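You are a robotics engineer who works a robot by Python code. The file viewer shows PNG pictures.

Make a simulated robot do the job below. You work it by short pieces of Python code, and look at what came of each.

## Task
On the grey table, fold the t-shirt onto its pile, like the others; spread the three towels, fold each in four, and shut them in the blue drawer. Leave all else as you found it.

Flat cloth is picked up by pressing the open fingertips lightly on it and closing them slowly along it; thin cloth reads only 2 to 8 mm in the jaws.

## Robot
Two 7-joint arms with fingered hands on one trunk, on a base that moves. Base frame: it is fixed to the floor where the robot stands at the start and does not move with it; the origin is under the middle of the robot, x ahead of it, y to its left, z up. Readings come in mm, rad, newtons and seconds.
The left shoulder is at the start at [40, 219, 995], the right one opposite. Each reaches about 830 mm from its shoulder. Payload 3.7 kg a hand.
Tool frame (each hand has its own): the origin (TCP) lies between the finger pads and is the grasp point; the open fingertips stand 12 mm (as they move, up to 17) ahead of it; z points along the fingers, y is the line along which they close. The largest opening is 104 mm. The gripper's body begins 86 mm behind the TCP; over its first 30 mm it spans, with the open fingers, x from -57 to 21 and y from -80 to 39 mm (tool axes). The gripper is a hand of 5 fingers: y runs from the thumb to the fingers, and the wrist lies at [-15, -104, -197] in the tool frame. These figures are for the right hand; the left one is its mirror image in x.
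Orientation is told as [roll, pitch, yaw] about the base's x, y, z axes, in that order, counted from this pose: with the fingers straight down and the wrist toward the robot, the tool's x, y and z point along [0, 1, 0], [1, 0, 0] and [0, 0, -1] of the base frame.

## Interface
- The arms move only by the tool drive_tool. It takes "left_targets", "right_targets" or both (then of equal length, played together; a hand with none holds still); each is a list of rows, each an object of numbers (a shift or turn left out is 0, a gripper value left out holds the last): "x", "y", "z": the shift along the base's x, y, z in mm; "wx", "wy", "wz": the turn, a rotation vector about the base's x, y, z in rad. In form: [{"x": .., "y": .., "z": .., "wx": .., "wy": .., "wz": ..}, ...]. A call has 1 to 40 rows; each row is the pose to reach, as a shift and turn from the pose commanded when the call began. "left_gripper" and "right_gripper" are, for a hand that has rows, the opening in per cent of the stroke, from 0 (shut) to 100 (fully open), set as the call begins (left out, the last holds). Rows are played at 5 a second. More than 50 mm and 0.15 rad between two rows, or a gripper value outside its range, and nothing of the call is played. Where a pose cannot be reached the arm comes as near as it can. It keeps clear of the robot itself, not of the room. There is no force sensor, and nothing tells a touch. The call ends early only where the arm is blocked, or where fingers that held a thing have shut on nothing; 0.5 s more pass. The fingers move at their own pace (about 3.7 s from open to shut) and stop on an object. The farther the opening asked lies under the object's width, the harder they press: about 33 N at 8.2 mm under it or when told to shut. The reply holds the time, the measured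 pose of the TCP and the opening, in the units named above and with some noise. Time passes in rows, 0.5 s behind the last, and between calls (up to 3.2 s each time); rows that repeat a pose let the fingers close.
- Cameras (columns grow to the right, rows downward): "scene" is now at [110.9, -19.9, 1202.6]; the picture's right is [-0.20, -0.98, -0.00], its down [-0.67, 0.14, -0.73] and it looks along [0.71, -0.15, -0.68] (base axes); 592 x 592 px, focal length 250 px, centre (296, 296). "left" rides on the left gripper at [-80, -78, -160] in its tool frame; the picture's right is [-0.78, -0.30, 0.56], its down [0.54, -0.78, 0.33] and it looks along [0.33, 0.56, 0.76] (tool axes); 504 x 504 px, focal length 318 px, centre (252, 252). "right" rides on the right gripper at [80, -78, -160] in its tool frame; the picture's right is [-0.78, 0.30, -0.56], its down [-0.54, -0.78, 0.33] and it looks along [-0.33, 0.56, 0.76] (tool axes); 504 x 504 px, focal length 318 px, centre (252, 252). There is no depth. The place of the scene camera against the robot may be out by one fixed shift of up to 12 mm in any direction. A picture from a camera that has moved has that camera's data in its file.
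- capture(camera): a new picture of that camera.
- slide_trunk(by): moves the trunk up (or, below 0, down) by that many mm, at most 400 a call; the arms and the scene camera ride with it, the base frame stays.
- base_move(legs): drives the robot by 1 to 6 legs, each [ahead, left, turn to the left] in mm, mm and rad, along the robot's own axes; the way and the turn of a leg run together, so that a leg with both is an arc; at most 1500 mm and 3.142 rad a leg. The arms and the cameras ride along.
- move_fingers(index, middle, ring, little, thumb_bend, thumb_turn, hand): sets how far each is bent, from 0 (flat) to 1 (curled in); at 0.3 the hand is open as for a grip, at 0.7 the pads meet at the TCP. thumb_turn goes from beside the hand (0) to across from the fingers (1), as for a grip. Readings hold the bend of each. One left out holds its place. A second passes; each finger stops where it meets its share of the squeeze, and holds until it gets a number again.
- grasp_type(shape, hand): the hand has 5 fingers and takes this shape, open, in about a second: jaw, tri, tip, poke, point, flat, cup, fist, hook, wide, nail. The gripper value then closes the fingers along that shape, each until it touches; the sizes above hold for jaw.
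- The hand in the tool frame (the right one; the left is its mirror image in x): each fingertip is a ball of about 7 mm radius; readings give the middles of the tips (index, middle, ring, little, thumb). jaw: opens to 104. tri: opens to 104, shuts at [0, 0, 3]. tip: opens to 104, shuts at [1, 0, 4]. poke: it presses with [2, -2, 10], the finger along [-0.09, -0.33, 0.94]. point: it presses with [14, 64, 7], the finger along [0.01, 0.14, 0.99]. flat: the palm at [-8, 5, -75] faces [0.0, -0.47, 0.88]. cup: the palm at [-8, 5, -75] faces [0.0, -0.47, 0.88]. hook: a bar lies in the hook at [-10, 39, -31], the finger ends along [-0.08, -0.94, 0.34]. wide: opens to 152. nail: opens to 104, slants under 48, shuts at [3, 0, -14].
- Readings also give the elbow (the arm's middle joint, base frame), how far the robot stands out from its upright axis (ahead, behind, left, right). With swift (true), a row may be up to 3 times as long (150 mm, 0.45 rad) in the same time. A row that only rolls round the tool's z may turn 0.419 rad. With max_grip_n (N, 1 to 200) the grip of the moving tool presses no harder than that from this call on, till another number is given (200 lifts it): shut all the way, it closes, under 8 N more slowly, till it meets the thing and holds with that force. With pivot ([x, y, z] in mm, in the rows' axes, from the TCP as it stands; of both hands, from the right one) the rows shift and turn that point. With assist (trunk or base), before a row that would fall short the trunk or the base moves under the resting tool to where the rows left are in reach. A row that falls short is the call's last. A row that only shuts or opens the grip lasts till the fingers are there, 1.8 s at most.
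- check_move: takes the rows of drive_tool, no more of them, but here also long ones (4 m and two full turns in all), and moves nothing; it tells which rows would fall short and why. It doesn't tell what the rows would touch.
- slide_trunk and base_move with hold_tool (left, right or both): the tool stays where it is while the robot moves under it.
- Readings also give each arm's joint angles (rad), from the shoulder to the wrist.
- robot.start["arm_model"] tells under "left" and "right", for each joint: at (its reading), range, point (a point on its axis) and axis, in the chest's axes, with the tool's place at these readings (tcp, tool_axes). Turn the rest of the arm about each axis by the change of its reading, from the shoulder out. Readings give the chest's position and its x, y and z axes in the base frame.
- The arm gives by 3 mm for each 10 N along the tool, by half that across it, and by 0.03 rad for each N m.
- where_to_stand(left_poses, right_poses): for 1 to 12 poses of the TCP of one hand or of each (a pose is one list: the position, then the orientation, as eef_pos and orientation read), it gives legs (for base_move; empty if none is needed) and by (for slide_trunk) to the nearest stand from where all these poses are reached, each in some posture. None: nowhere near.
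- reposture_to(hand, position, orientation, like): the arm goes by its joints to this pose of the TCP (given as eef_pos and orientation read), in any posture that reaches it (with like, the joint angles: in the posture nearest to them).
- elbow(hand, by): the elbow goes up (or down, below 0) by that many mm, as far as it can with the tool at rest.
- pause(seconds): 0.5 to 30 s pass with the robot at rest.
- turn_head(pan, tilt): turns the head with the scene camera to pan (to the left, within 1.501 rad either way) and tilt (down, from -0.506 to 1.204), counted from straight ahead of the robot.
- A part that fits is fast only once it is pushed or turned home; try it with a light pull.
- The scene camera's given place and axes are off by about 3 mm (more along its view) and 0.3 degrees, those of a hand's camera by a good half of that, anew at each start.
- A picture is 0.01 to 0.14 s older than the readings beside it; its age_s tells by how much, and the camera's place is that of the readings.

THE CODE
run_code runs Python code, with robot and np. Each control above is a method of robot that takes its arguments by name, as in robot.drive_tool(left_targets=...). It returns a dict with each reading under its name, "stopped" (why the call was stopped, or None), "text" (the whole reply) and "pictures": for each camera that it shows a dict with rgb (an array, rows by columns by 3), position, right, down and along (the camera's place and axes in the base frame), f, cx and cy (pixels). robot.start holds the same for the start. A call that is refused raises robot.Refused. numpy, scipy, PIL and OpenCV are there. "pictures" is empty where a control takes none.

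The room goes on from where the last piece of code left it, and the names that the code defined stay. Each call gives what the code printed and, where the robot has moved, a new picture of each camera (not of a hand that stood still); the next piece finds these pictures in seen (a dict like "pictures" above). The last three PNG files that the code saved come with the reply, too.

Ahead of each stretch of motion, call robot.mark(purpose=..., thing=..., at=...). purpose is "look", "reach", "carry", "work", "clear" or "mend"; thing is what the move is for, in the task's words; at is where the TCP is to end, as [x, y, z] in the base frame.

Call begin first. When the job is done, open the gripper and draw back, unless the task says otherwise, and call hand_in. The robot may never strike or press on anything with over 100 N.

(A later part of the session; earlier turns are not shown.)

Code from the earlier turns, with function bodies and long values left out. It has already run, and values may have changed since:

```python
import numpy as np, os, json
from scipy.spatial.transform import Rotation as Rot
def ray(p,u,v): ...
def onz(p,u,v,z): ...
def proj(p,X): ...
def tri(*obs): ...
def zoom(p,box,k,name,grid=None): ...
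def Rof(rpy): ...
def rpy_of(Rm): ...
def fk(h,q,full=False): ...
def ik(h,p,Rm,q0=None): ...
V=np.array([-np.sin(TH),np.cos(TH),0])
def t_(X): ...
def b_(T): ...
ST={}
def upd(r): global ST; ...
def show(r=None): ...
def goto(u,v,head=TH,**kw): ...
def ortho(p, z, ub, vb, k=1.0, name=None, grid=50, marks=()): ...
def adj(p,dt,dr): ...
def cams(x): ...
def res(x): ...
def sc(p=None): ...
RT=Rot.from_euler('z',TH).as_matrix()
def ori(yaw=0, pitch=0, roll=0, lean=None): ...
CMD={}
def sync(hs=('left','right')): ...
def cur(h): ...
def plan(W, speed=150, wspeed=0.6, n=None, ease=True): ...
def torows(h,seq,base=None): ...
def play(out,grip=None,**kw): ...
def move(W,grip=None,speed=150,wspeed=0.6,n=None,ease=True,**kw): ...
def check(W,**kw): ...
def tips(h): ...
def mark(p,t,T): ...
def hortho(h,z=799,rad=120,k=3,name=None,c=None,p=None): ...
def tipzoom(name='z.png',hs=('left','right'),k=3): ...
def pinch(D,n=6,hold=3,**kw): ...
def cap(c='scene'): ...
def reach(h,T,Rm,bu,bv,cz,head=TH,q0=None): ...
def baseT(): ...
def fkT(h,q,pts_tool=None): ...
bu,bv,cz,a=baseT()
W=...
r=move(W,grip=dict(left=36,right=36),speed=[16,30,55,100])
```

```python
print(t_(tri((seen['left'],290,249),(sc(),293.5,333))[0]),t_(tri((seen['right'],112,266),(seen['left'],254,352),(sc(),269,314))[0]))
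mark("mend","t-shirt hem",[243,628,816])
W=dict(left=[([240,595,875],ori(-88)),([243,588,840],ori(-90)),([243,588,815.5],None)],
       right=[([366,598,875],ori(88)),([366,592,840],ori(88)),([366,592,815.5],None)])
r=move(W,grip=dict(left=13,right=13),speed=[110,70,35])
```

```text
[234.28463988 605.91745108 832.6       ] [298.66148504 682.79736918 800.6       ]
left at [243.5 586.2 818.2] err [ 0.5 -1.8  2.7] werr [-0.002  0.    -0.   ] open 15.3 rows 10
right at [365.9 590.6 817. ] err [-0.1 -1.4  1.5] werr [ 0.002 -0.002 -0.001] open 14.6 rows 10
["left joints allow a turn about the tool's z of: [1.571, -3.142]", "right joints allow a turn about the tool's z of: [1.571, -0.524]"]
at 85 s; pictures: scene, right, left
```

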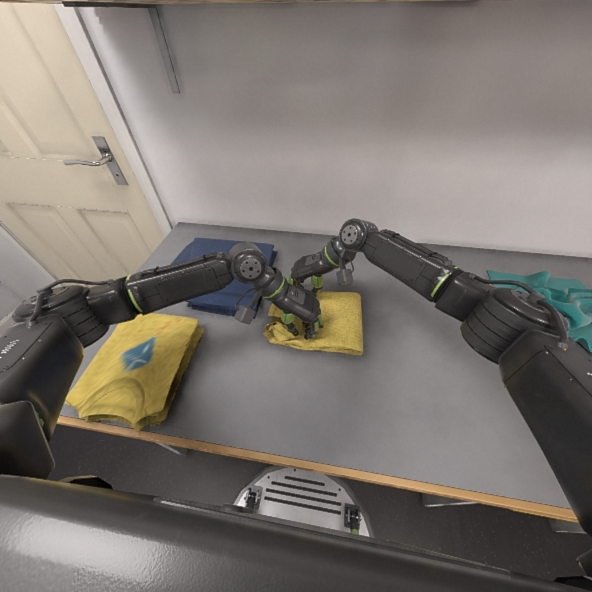

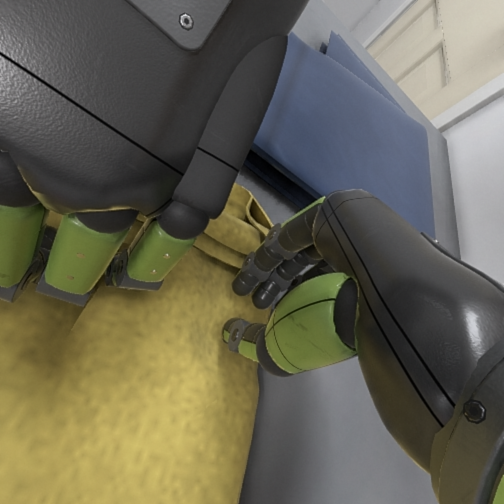

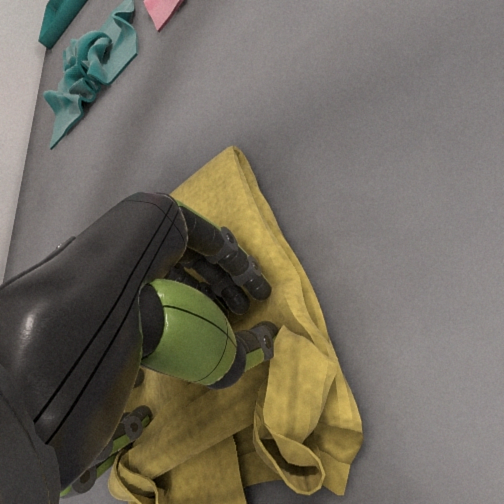

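```python
def spread(D,op,n,up=50,nup=4,upd_=None):
    out={}
    for h,d in D.items():
        p,Q=CMD[h];d=RT@np.array(d,float)
        out[h]=[(p+d*(i+1)/n,Q) for i in range(n)]+[(p+d+np.array([0,0,up*((i+1)/nup)**1.5]),Q) for i in range(nup)]
    return play(out,grip={h:op for h in D})
r=spread(dict(left=[0,38,0.5],right=[0,38,-0.5]),88,14,up=60)
ortho(cap(),812,(150,480),(340,740),3,'a.png',grid=20)
```

```text
left at [243.3 624.9 876. ] err [ 0.3 -1.1  0. ] werr [-0.002 -0.     0.002] open 92.3 rows 18
right at [365.5 628.5 875.1] err [-0.5 -1.5  0.1] werr [-0.    -0.002 -0.001] open 91.7 rows 18
["left joints allow a turn about the tool's z of: [1.571, -3.142]", "right joints allow a turn about the tool's z of: [1.571, -0.349]"]
at 91 s; pictures: scene, right, left, a.png
```

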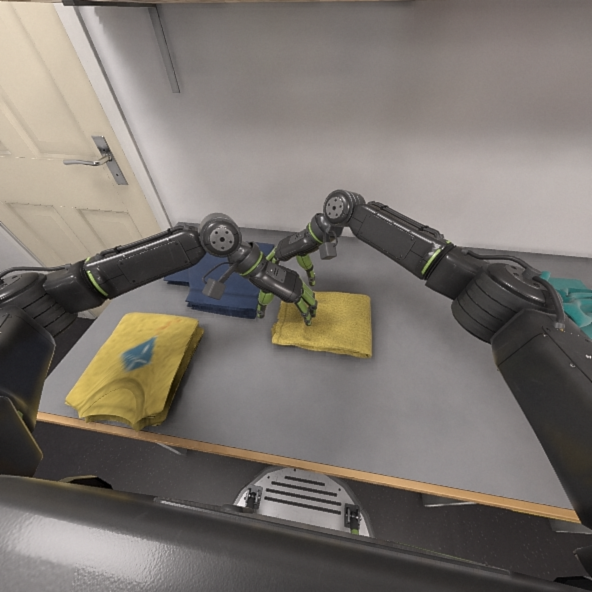

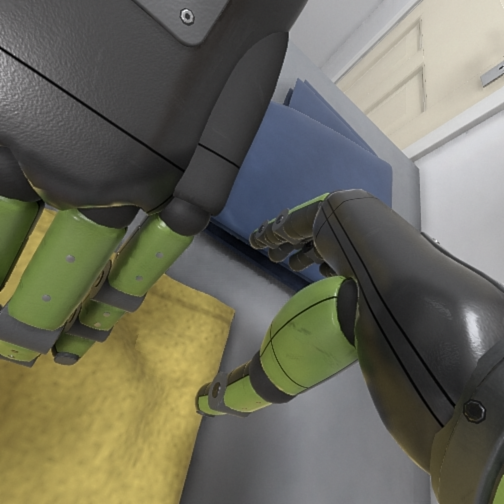

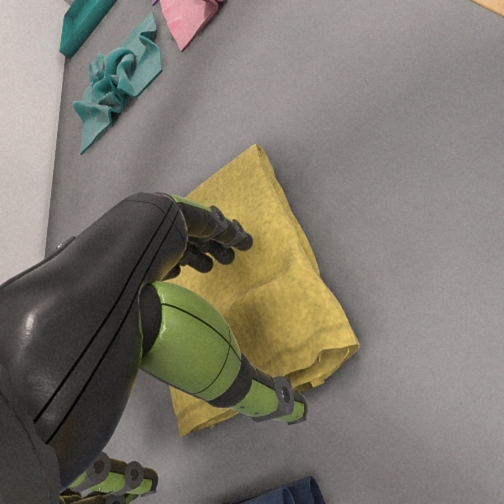

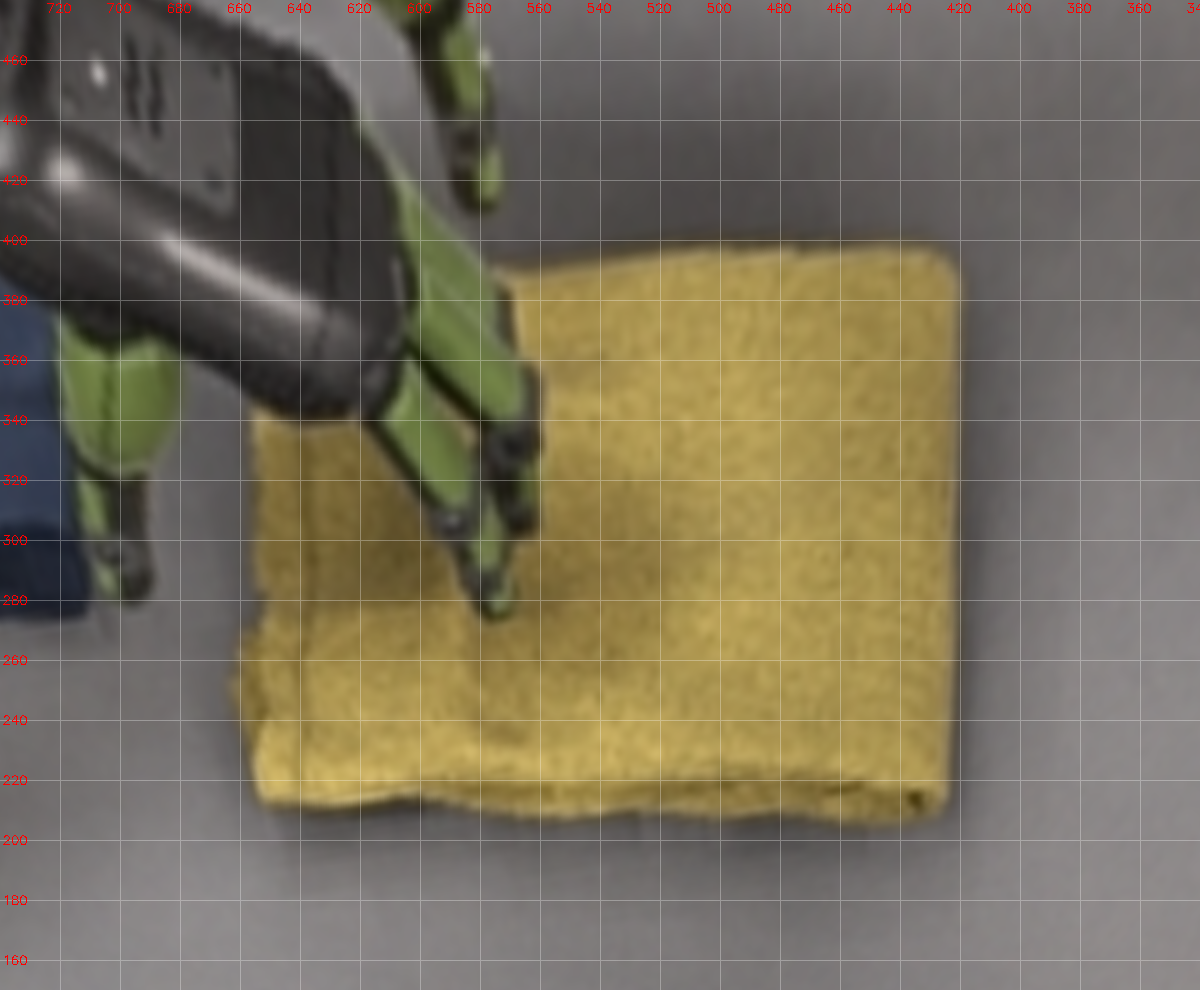

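```python
GL=ori(55,-6,-6);GR=ori(103,-6,6)
def rz(deg): return Rot.from_euler('z',np.radians(deg)).as_matrix()
def pair(c,ang,z,half=72,tilt=0):
    d=rz(ang)@np.array([half,-1.5,0]);c=np.array([c[0],c[1],z])
    Tl=Rot.from_rotvec(RT@(rz(ang)@np.array([-1.,0,0]))*np.radians(tilt)).as_matrix()
    return (c-d,Tl@rz(ang)@GL),(c+d,Tl@rz(ang)@GR)
seq=[pair((304,439),0,845),pair((304,439),0,810),pair((300,480),0,940),pair((280,590),-15,1060),pair((220,600),-55,1110),pair((200,600),-90,1130)]
W=dict(left=[([200,570,890],ori(-20))]+[s[0] for s in seq],right=[([378,480,890],ori(100))]+[s[1] for s in seq])
r=check(W)
print(baseT())
for bv in(540,480,420): print(bv,reach('left',*seq[1][0],-182,bv,1138),reach('right',*seq[1][1],-182,bv,1138))
```

```text
44 every row is in reach
left fingertips at the last pose, as now bent (base frame): [[1040.0, 616.0, 1132.0], [1050.0, 629.0, 1130.0], [1062.0, 641.0, 1133.0], [1071.0, 656.0, 1148.0], [961.0, 688.0, 1121.0]]
right fingertips at the last pose, as now bent (base frame): [[1039.0, 525.0, 1131.0], [1042.0, 508.0, 1130.0], [1044.0, 492.0, 1133.0], [1043.0, 475.0, 1147.0], [936.0, 503.0, 1121.0]]
(np.float64(-184.3936233693166), np.float64(537.5083735726678), 1135.7, -0.072)
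540 (array([ 0.41, -0.37, -0.95,  1.44, -0.68, -1.98,  1.67]), np.float64(37.6)) (array([ 1.23,  0.24, -1.21,  0.55,  1.92, -1.52, -1.57]), np.float64(0.0))
480 (array([ 0.29, -0.37, -0.82,  1.6 , -0.88, -1.98,  1.45]), np.float64(11.9)) (array([ 1.24,  0.12, -1.22,  0.5 ,  1.91, -1.46, -1.52]), np.float64(0.0))
420 (array([ 0.23, -0.3 , -0.73,  1.77, -0.92, -1.98,  1.31]), np.float64(0.0)) (array([ 1.28, -0.09, -1.21,  0.26,  1.89, -1.45, -1.56]), np.float64(0.0))
at 91 s; pictures: scene
```

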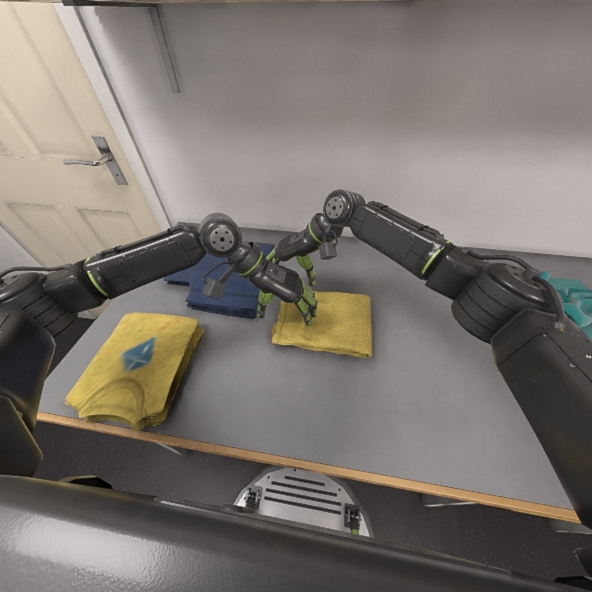

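```python
mark("reach","t-shirt",[232,440,812])
W=dict(left=[([215,540,885],ori(-10)),seq[0][0]],right=[([378,470,880],ori(100)),seq[0][1]])
r=move(W,grip=dict(left=40,right=40),speed=150,wspeed=0.7)
show()
hortho('left',z=810,name='a.png',p=cap('left'));hortho('right',z=810,name='b.png',p=cap('right'))
```

```text
left at [232.7 440.4 844.8] err [ 0.7 -0.1 -0.2] werr [0.002 0.001 0.002] open 42.1 rows 22
right at [375.5 436.  844.5] err [-0.5 -1.5 -0.5] werr [ 0.004 -0.003  0.001] open 42.7 rows 22
["left joints allow a turn about the tool's z of: [2.443, -0.524]", "right joints allow a turn about the tool's z of: [2.793, 0.0]"]
t 96.5 stopped None base [607.5, 550.1, -0.072] chest z 1137.0
left T [232.7 440.4 844.8] rpy [-0.103, -0.106, 0.885] open 42.1 jaw q [1.408, -0.29, -1.78, 1.4, 1.007, -2.016, 2.649] elb [ 152.  647. 1085.]
right T [375.5 436.  844.5] rpy [0.101, -0.108, 1.722] open 42.7 jaw q [1.272, 0.307, -1.22, 0.7, 1.951, -1.522, -1.459] elb [ 154.  239. 1053.]
at 97 s; pictures: scene, right, left, a.png, b.png
```

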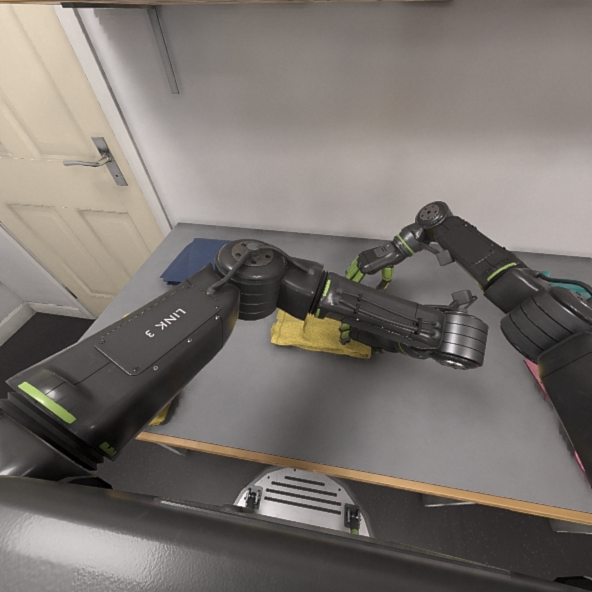

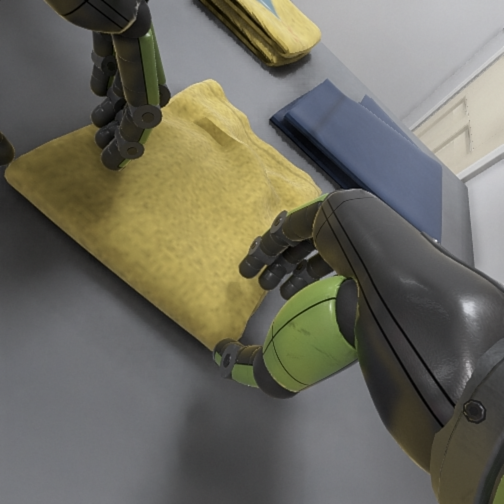

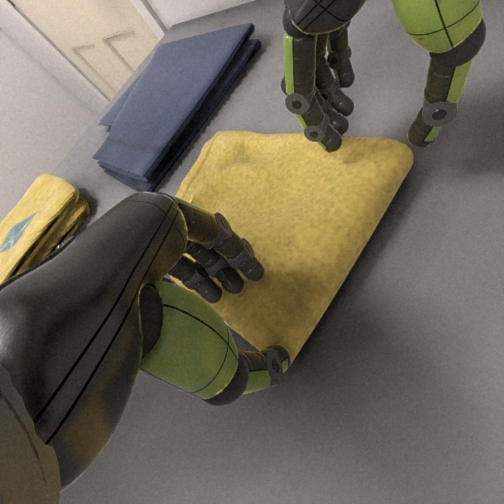

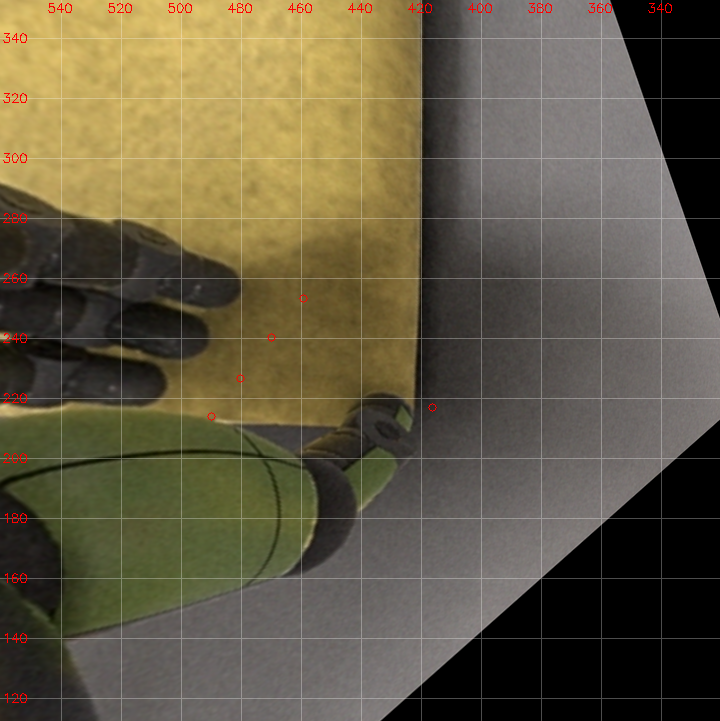

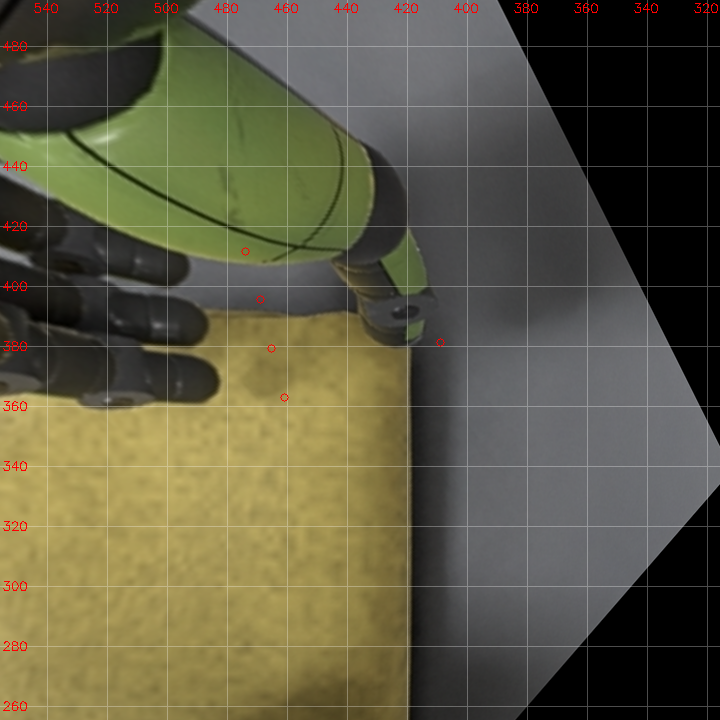

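```python
W=dict(left=[([234,439,809.5],None)],right=[([368,438,809.5],None)])
r=check(W,speed=40)
if 'every row' in r['text']:
    r=move(W,speed=40)
    e=[ST[h+'_eef_pos'][2]-CMD[h][0][2] for h in('left','right')]
    print(tips('left').round(1),tips('right').round(1))
```

```text
5 every row is in reach
left fingertips at the last pose, as now bent (base frame): [[1040.0, 436.0, 809.0], [1027.0, 448.0, 807.0], [1015.0, 459.0, 810.0], [1002.0, 470.0, 820.0], [999.0, 397.0, 803.0]]
right fingertips at the last pose, as now bent (base frame): [[1139.0, 434.0, 809.0], [1156.0, 437.0, 808.0], [1172.0, 439.0, 809.0], [1189.0, 443.0, 820.0], [1154.0, 380.0, 804.0]]
left at [234.1 438.8 813.6] err [ 0.1 -0.2  4.1] werr [ 0.008 -0.006  0.002] open 42.4 rows 5
right at [368.1 437.3 813. ] err [ 0.1 -0.7  3.5] werr [ 0.01  -0.005 -0.   ] open 42.6 rows 5
["left joints allow a turn about the tool's z of: [2.618, -0.524]", "right joints allow a turn about the tool's z of: [2.793, 0.0]"]
[[254.7 457.7 813.7]
 [241.2 467.7 812.6]
 [228.3 476.8 814.6]
 [215.1 488.1 824.3]
 [218.4 414.7 807.2]] [[356.1 462.2 812.9]
 [371.8 466.8 812.4]
 [388.2 470.5 813. ]
 [404.4 475.4 824.3]
 [374.  410.6 807.8]]
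at 98 s; pictures: scene, right, left
```

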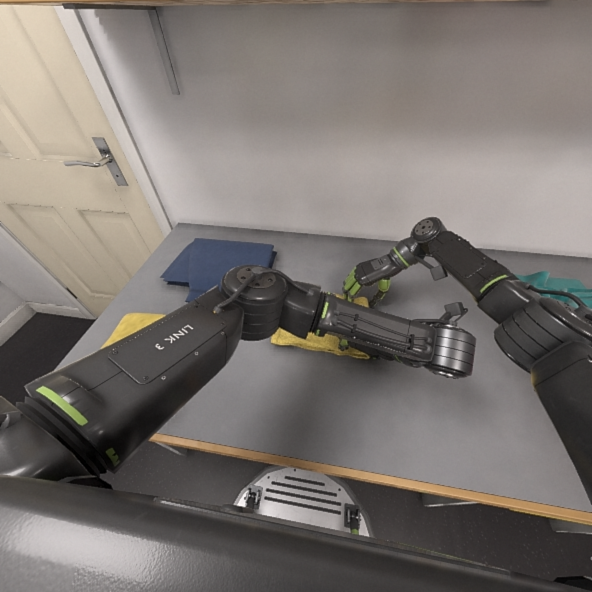

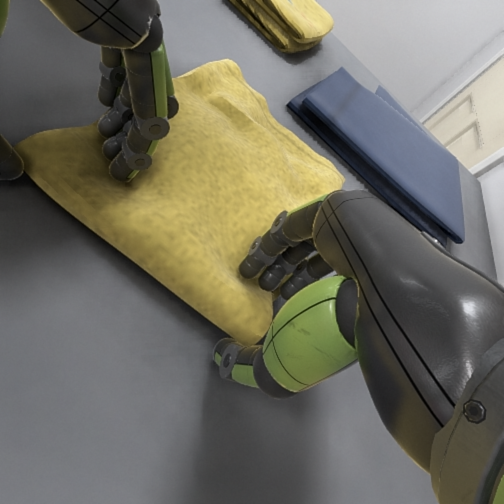

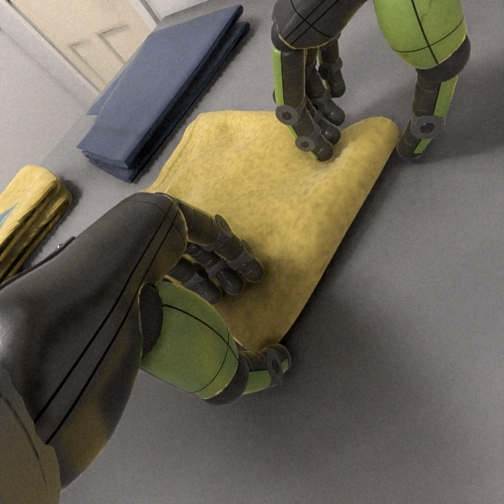

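```python
r=pinch(dict(left=[8,13,1],right=[-3,15,1]),n=5,hold=5)
print(ST['left_fingertips'],ST['right_fingertips'])
PL,PR=cur('left'),cur('right');C0=(PL+PR)/2;QL,QR=CMD['left'][1],CMD['right'][1];print(PL,PR)
def pair(c,ang,z,tilt=0):
    c=np.array([c[0],c[1],z]);Tl=Rot.from_rotvec(RT@(rz(ang)@np.array([-1.,0,0]))*np.radians(tilt)).as_matrix()
    return (c+rz(ang)@((PL-C0)*[1,1,0]),Tl@rz(ang)@QL),(c+rz(ang)@((PR-C0)*[1,1,0]),Tl@rz(ang)@QR)
def pairs(*a):
    s=[pair(*x) for x in a];return dict(left=[x[0] for x in s],right=[x[1] for x in s])
mark("carry","t-shirt",[225,925,850])
r=move(pairs(((302,462),0,860),((302,500),0,930)),speed=90)
```

```text
left at [243.8 451.3 814.8] err [ 1.8 -0.7  4.3] werr [ 0.004 -0.007  0.002] open 0.0 rows 10
right at [365.8 453.3 815.5] err [0.8 0.3 5. ] werr [ 0.014 -0.006  0.001] open 0.0 rows 10
["left joints allow a turn about the tool's z of: [2.443, -0.524]", "right joints allow a turn about the tool's z of: [2.793, 0.0]"]
[[-7.1, 4.2, 5.1], [11.7, 5.9, 1.8], [26.9, -3.5, -1.9], [42.9, 1.0, -11.7], [-0.7, -12.0, 4.2]] [[6.7, 8.2, 4.7], [-9.7, 11.3, 3.9], [-26.5, 1.1, 0.1], [-43.1, 2.4, -12.8], [-0.1, -8.9, 3.1]]
[242.  452.  810.5] [365.  453.  810.5]
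left at [241.2 499.3 930.1] err [ 0.7 -0.2  0.1] werr [ 0.004 -0.     0.004] open 0.0 rows 8
right at [363.1 499.3 930.2] err [-0.4 -1.2  0.2] werr [ 0.004 -0.003 -0.002] open 0.0 rows 8
["left joints allow a turn about the tool's z of: [2.269, -0.349]", "right joints allow a turn about the tool's z of: [2.967, -0.349]"]
at 105 s; pictures: scene, right, left
```

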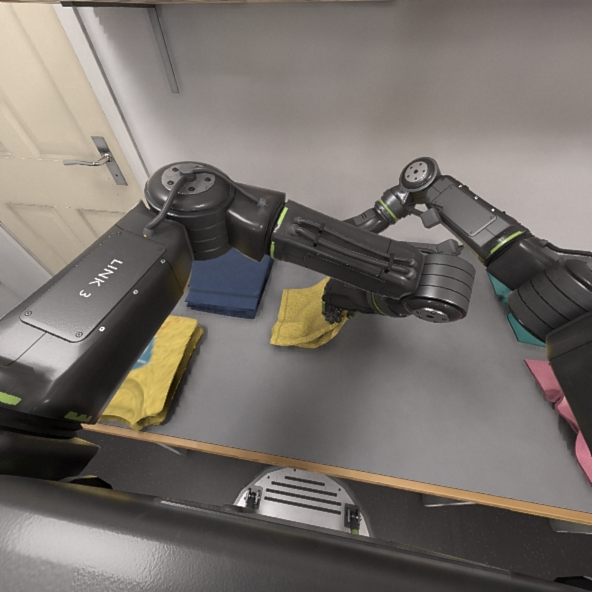

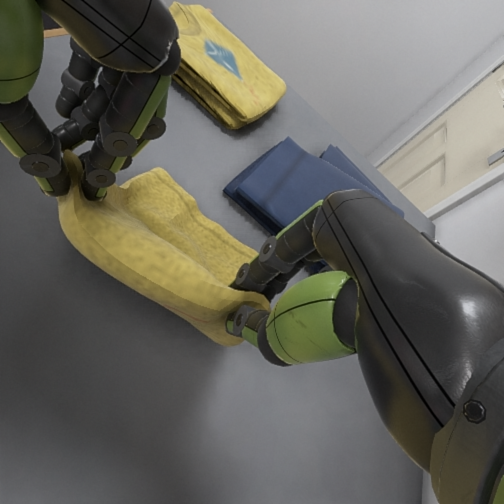

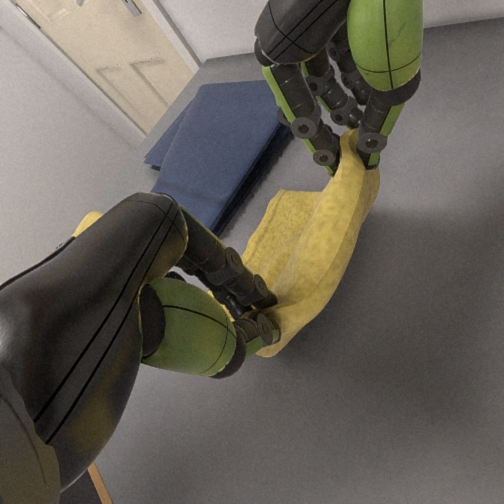

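```python
PL=PL+[-4,0,0];PR=PR+[4,0,0]
W=pairs(((298,565),0,1015),((285,605),-12,1085),((245,590),-50,1115),((215,560),-90,1120))
r=check(W,speed=110,wspeed=0.5)
if 'every row' in r['text']:
    r=move(W,speed=110,wspeed=0.5)
show()
```

```text
23 every row is in reach
left fingertips at the last pose, as now bent (base frame): [[1012.0, 599.0, 1116.0], [1024.0, 611.0, 1116.0], [1026.0, 629.0, 1119.0], [1040.0, 641.0, 1128.0], [1003.0, 613.0, 1116.0]]
right fingertips at the last pose, as now bent (base frame): [[1010.0, 484.0, 1116.0], [1014.0, 469.0, 1116.0], [1007.0, 449.0, 1117.0], [1011.0, 432.0, 1127.0], [994.0, 475.0, 1116.0]]
left at [ 214.4  625.4 1119.5] err [-0.1 -0.1 -0.5] werr [-0.001  0.003  0.001] open 0.0 rows 23
right at [ 214.7  493.7 1119.8] err [-0.8 -0.8 -0.2] werr [-0.002  0.001  0.002] open 0.0 rows 23
["left joints allow a turn about the tool's z of: [3.316, -2.967]", "right joints allow a turn about the tool's z of: [2.443, -3.84]"]
t 113.0 stopped None base [607.5, 550.1, -0.072] chest z 1136.0
left T [ 214.4  625.4 1119.5] rpy [-0.107, -0.103, -0.687] open 0.0 jaw q [2.129, 0.922, -1.583, 2.168, 1.679, -1.094, 0.777] elb [  34.  997. 1247.]
right T [ 214.7  493.7 1119.8] rpy [0.103, -0.103, 0.152] open 0.0 jaw q [2.026, 0.651, -1.408, 2.192, 1.408, -1.454, 1.405] elb [  94.  141. 1256.]
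at 113 s; pictures: scene, right, left
```

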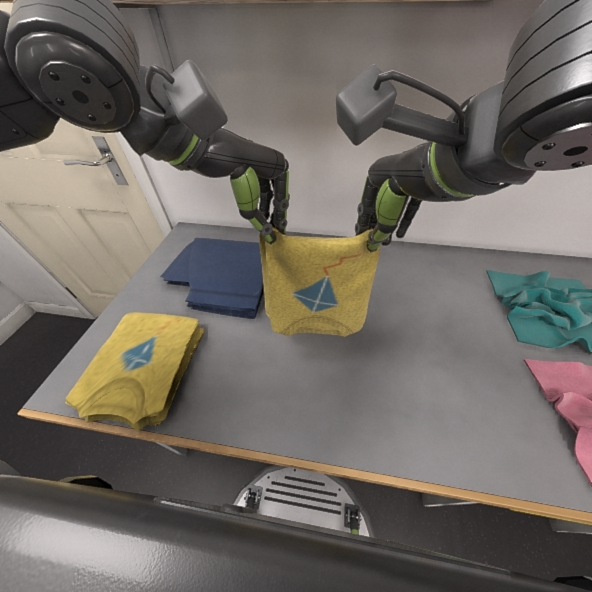

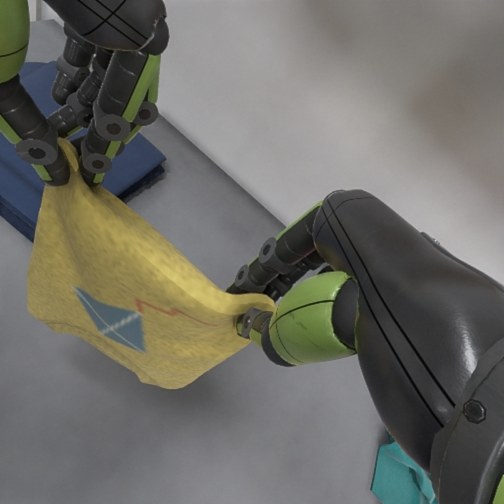

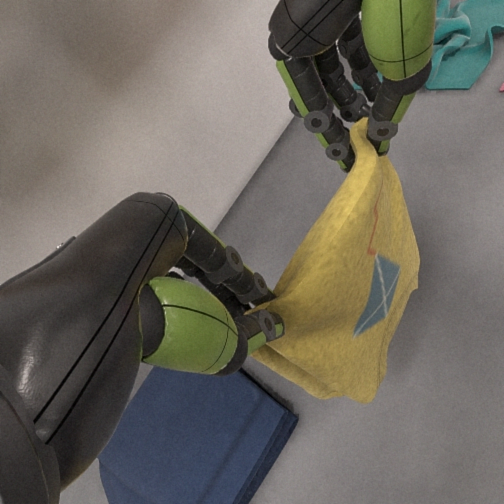

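```python
s_=sc();l_=seen['left'];r_=seen['right']
for n,o in dict(tipL=((s_,290,336),(r_,42,321)),tipR=((s_,346,337),(r_,143,383)),tipR2=((s_,346,337),(l_,418,286)),shL=((s_,273,331),(l_,368,403)),shR=((s_,361,330),(r_,176,389)),kite=((s_,327,276),(l_,380,254),(r_,142,314))).items():
    X,e=tri(*o);print(n,t_(X).round(),e)
bu,bv,cz,a=baseT()
goto(-385,bv+364);sync();show()
ortho(cap(),832,(-60,320),(740,1140),2.5,'a.png',grid=20)
```

```text
tipL [196. 613. 885.] [7.6, 7.6]
tipR [212. 492. 878.] [1.2, 1.2]
tipR2 [207. 493. 883.] [2.3, 2.3]
shL [191. 641. 898.] [1.3, 1.3]
shR [225. 461. 891.] [1.4, 1.4]
kite [ 194.  543. 1063.] [2.2, 3.5, 4.0]
t 116.8 stopped None base [440.3, 927.3, -0.084] chest z 1135.8
left T [  15.7  988.6 1119.8] rpy [-0.107, -0.105, -0.693] open 0.0 jaw q [2.129, 0.92, -1.583, 2.168, 1.677, -1.094, 0.778] elb [-162. 1360. 1247.]
right T [  15.4  857.7 1119.9] rpy [0.103, -0.103, 0.149] open 0.0 jaw q [2.026, 0.649, -1.408, 2.192, 1.407, -1.454, 1.405] elb [-106.  505. 1256.]
at 118 s; pictures: scene, right, left, a.png
```

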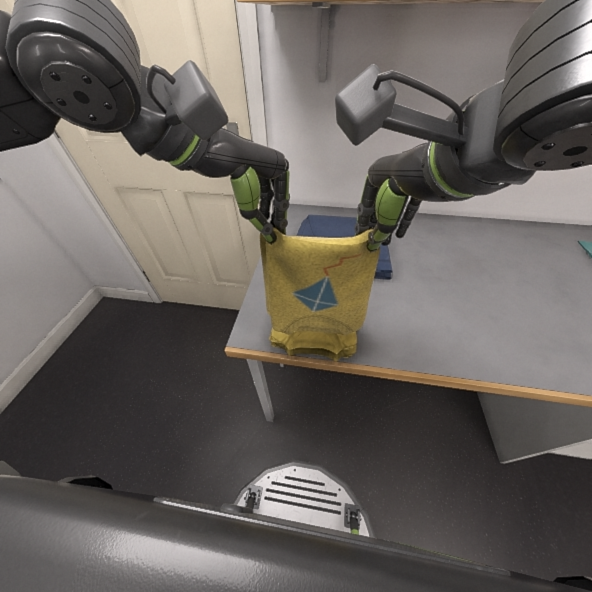

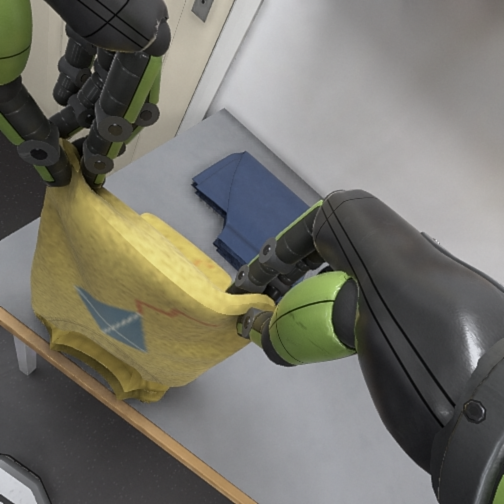

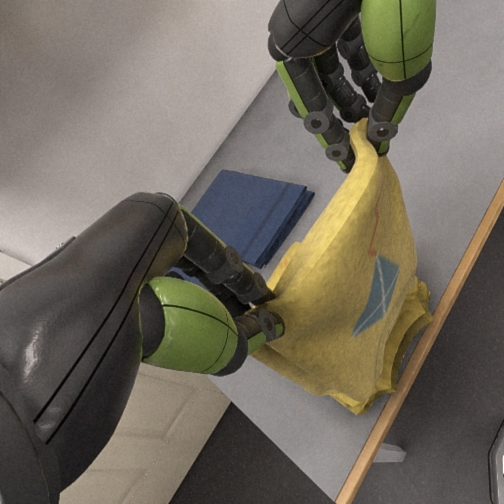

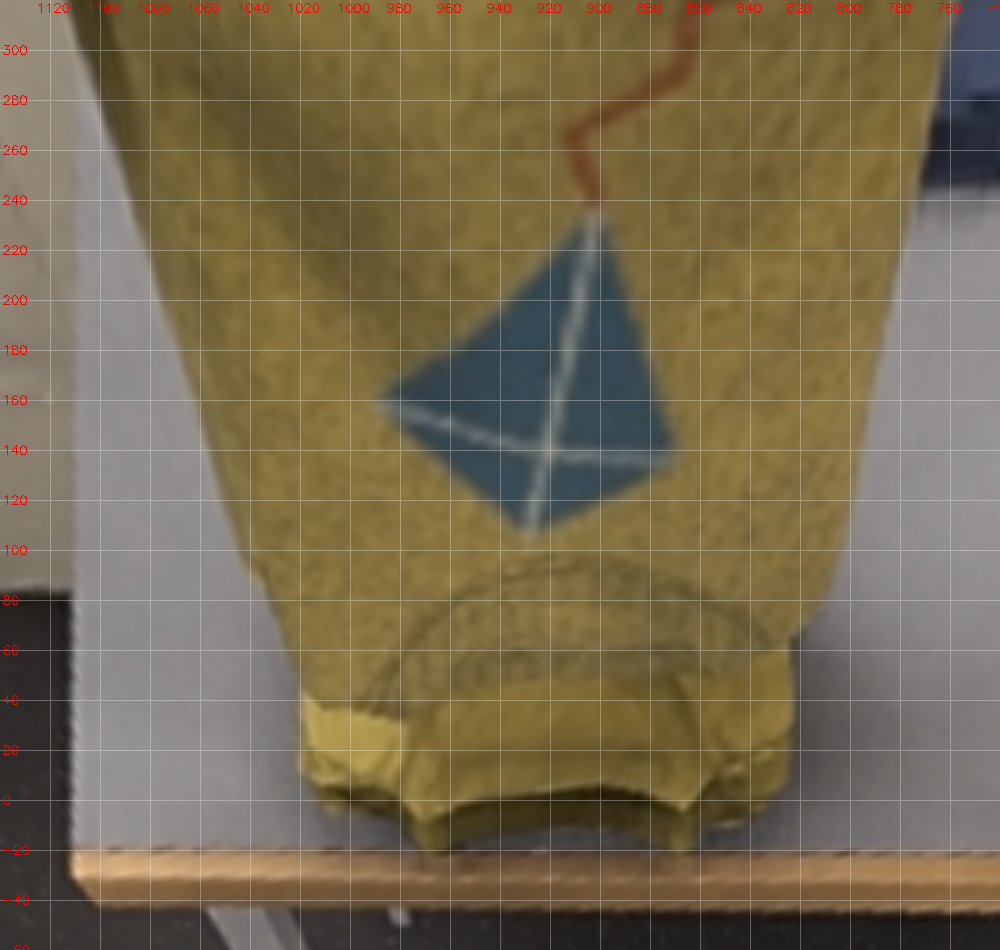

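```python
W=pairs(((-18,925),-90,1085,0),((0,925),-90,1062,3),((45,927),-90,1030,9),((110,929),-89,976,17),((180,932),-88,910,26),((222,934),-88,862,32))
r=check(W,speed=90)
if 'every row' in r['text']:
    r=move(W,speed=90)
    ortho(cap(),848,(-60,320),(740,1140),2.5,'a.png',grid=20)
```

```text
22 every row is in reach
left fingertips at the last pose, as now bent (base frame): [[1044.0, 970.0, 859.0], [1054.0, 984.0, 854.0], [1056.0, 1001.0, 855.0], [1073.0, 1013.0, 855.0], [1035.0, 980.0, 865.0]]
right fingertips at the last pose, as now bent (base frame): [[1044.0, 856.0, 856.0], [1051.0, 839.0, 850.0], [1044.0, 821.0, 856.0], [1053.0, 804.0, 862.0], [1035.0, 840.0, 862.0]]
left at [219.6 998.  861.6] err [ 0.4 -1.4 -0.4] werr [-0.001 -0.001 -0.003] open 0.0 rows 22
right at [225.1 868.4 862.4] err [ 0.3 -0.2  0.4] werr [ 0.    -0.003  0.001] open 0.0 rows 22
["left joints allow a turn about the tool's z of: [0.349, -1.396]", "right joints allow a turn about the tool's z of: [0.698, -0.524]"]
at 124 s; pictures: scene, right, left, a.png
```

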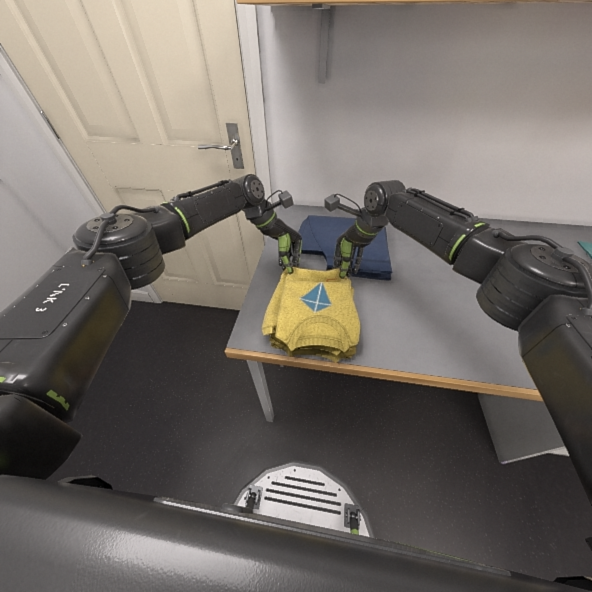

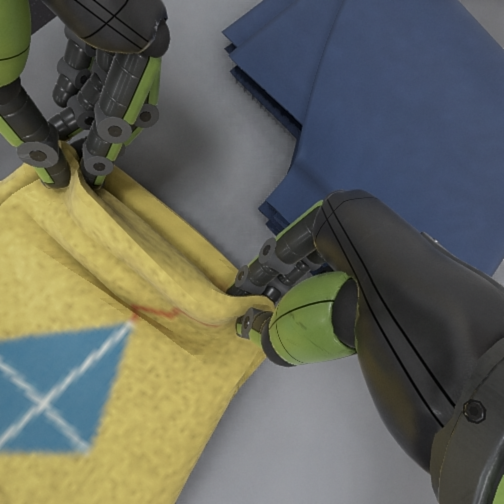

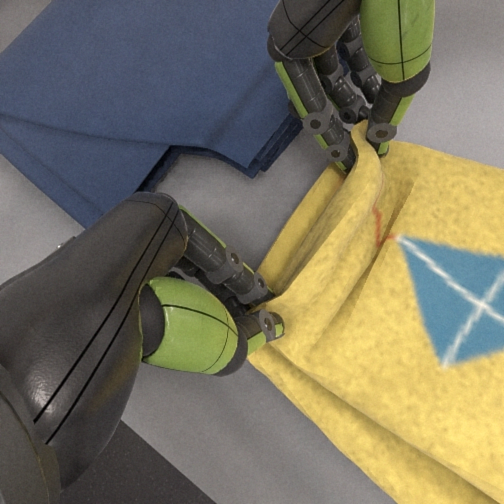

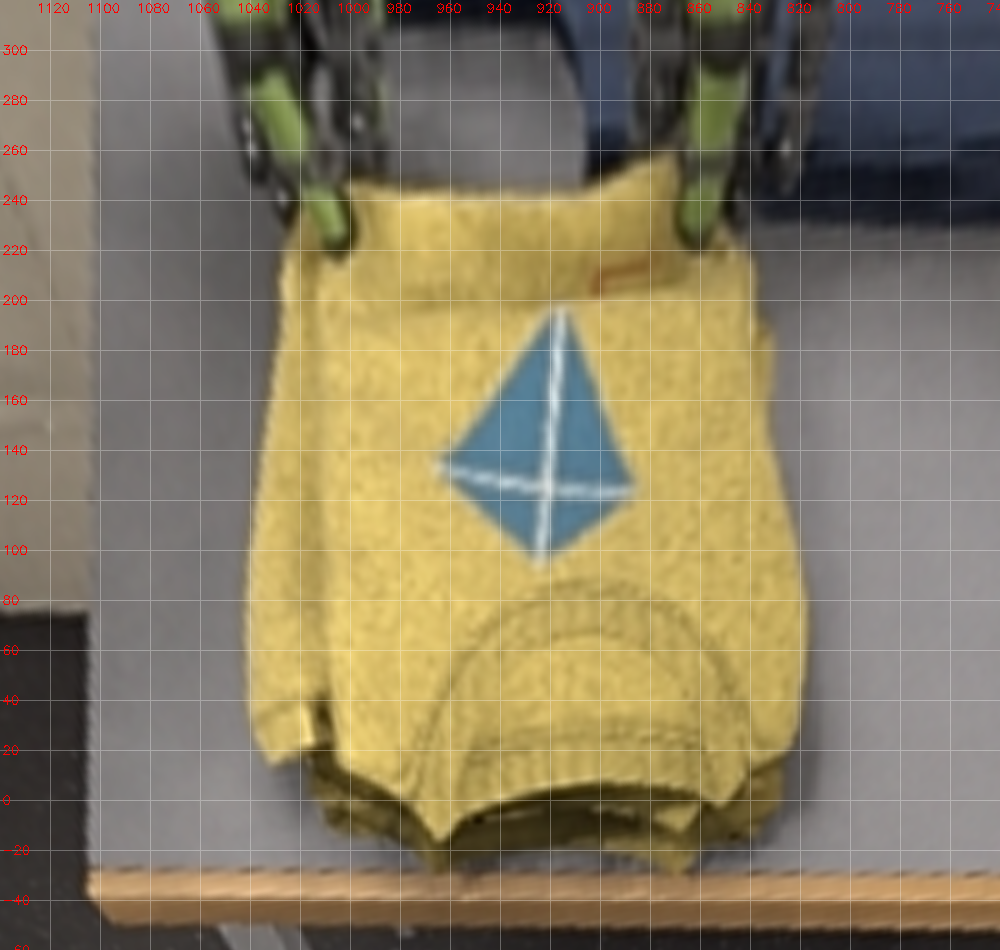

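```python
zoom(seen['scene'],(245,245,385,375),8,'a.png',20)
ortho(seen['left'],845,(-60,320),(740,1140),2.5,'b.png',grid=20)
ortho(seen['right'],845,(-60,320),(740,1140),2.5,'c.png',grid=20)
```

```text
at 124 s; pictures: a.png, b.png, c.png
```

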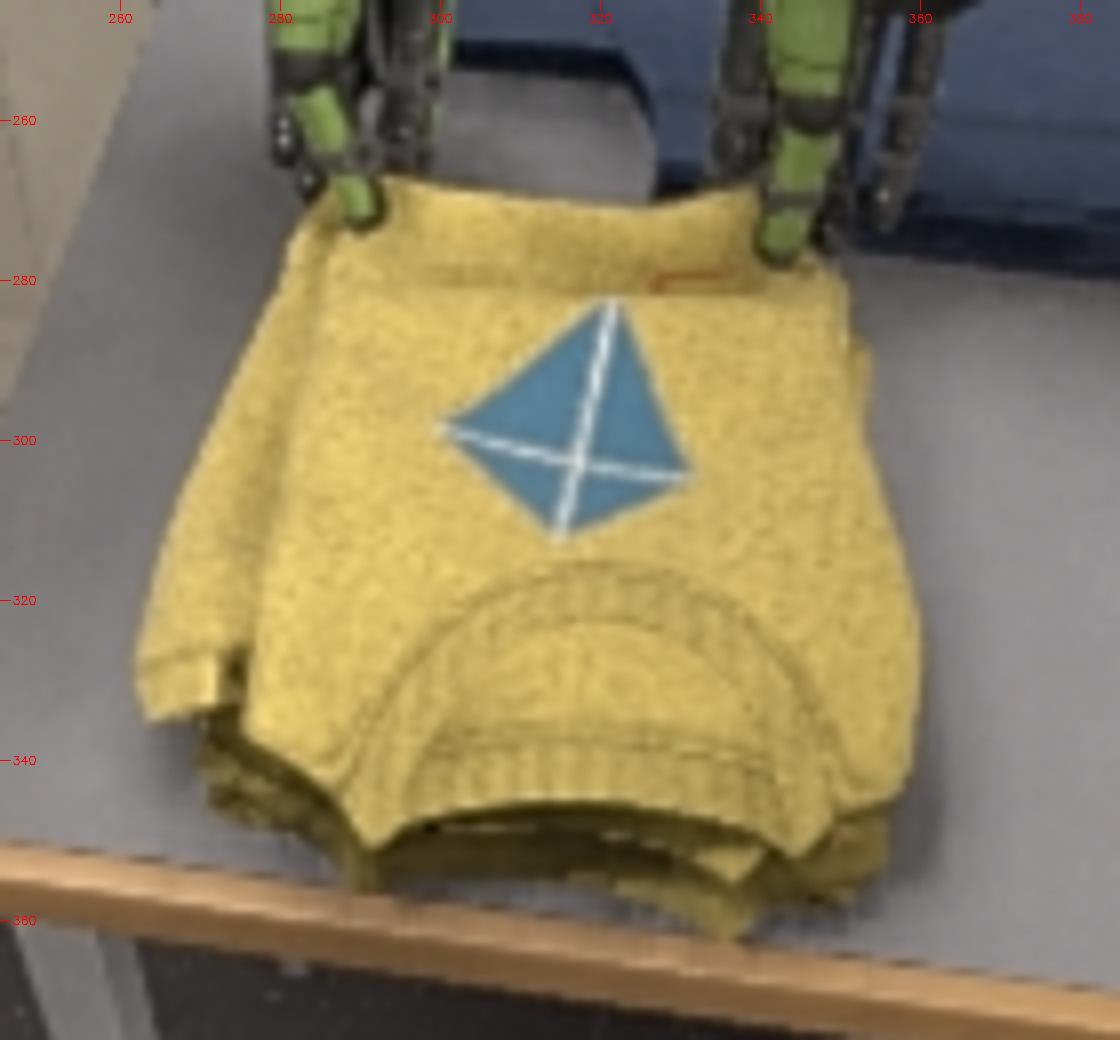

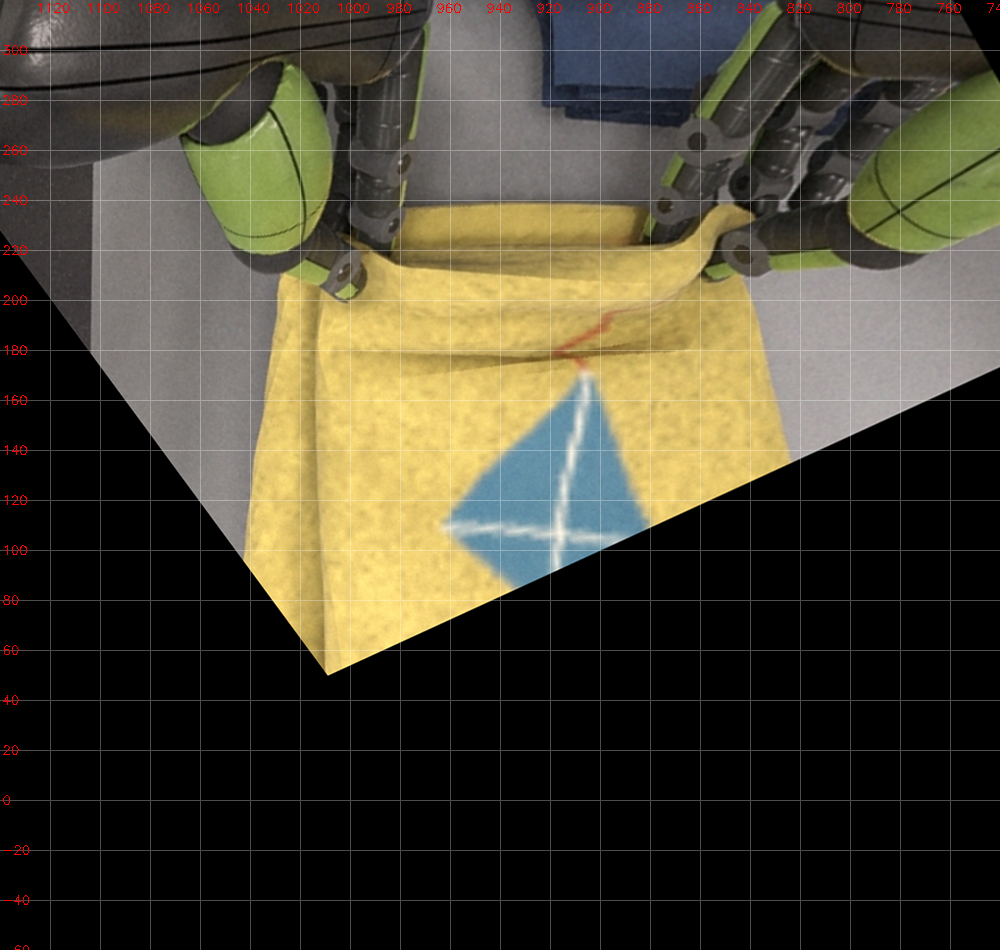

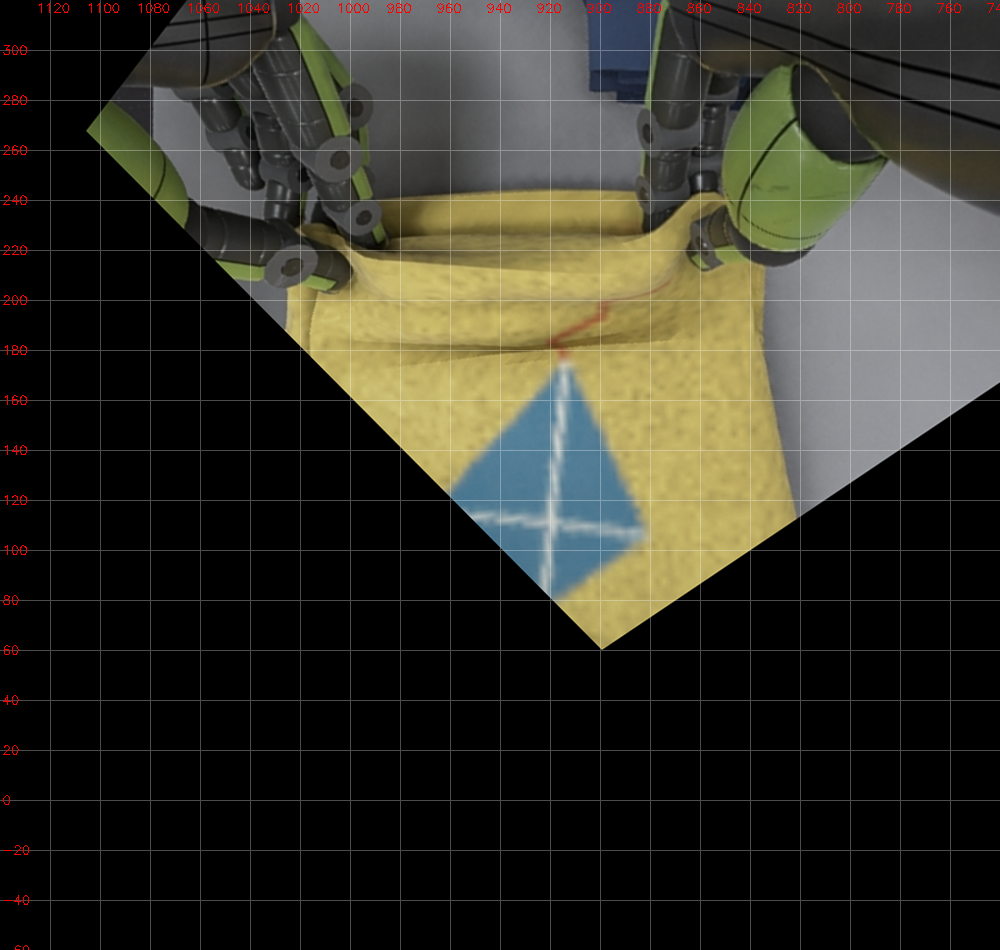

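```python
a,b=cur('left'),cur('right')
r=move(dict(left=[(a+[22,-1,2],None)],right=[(b+[14,-4,2],None)]),speed=35)
a,b=cur('left'),cur('right')
def untilt(h,deg): return Rot.from_rotvec(-V*np.radians(deg)).as_matrix()@CMD[h][1]
mark("clear","t-shirt",[275,1000,925])
W=dict(left=[(a+[6,0,1],untilt('left',6)),(a+[14,0,4],untilt('left',14)),(a+[32,0,14],untilt('left',24)),(a+[30,8,65],untilt('left',28))],
       right=[(b+[6,0,1],untilt('right',6)),(b+[14,0,4],untilt('right',14)),(b+[32,0,14],untilt('right',24)),(b+[30,-8,65],untilt('right',28))])
r=move(W,grip=dict(left=30,right=30),speed=[14,25,50,90])
ortho(cap(),860,(-60,320),(740,1140),2.5,'a.png',grid=20)
```

```text
left at [243.7 996.4 864. ] err [ 2.5 -2.   0. ] werr [ 0.    -0.002 -0.004] open 0.0 rows 4
right at [239.7 864.1 863.4] err [ 1.  -0.5 -0.6] werr [ 0.    -0.003  0.001] open 0.0 rows 4
["left joints allow a turn about the tool's z of: [0.0, -1.047]", "right joints allow a turn about the tool's z of: [0.524, -0.349]"]
left at [ 271.6 1005.2  928.9] err [ 0.4 -1.3 -0.1] werr [-0.001 -0.001  0.   ] open 31.6 rows 9
right at [268.8 855.3 929.4] err [ 0.  -1.2  0.4] werr [-0.001  0.003 -0.   ] open 32.5 rows 9
["left joints allow a turn about the tool's z of: [0.698, -1.92]", "right joints allow a turn about the tool's z of: [1.396, -1.047]"]
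at 132 s; pictures: scene, right, left, a.png
```

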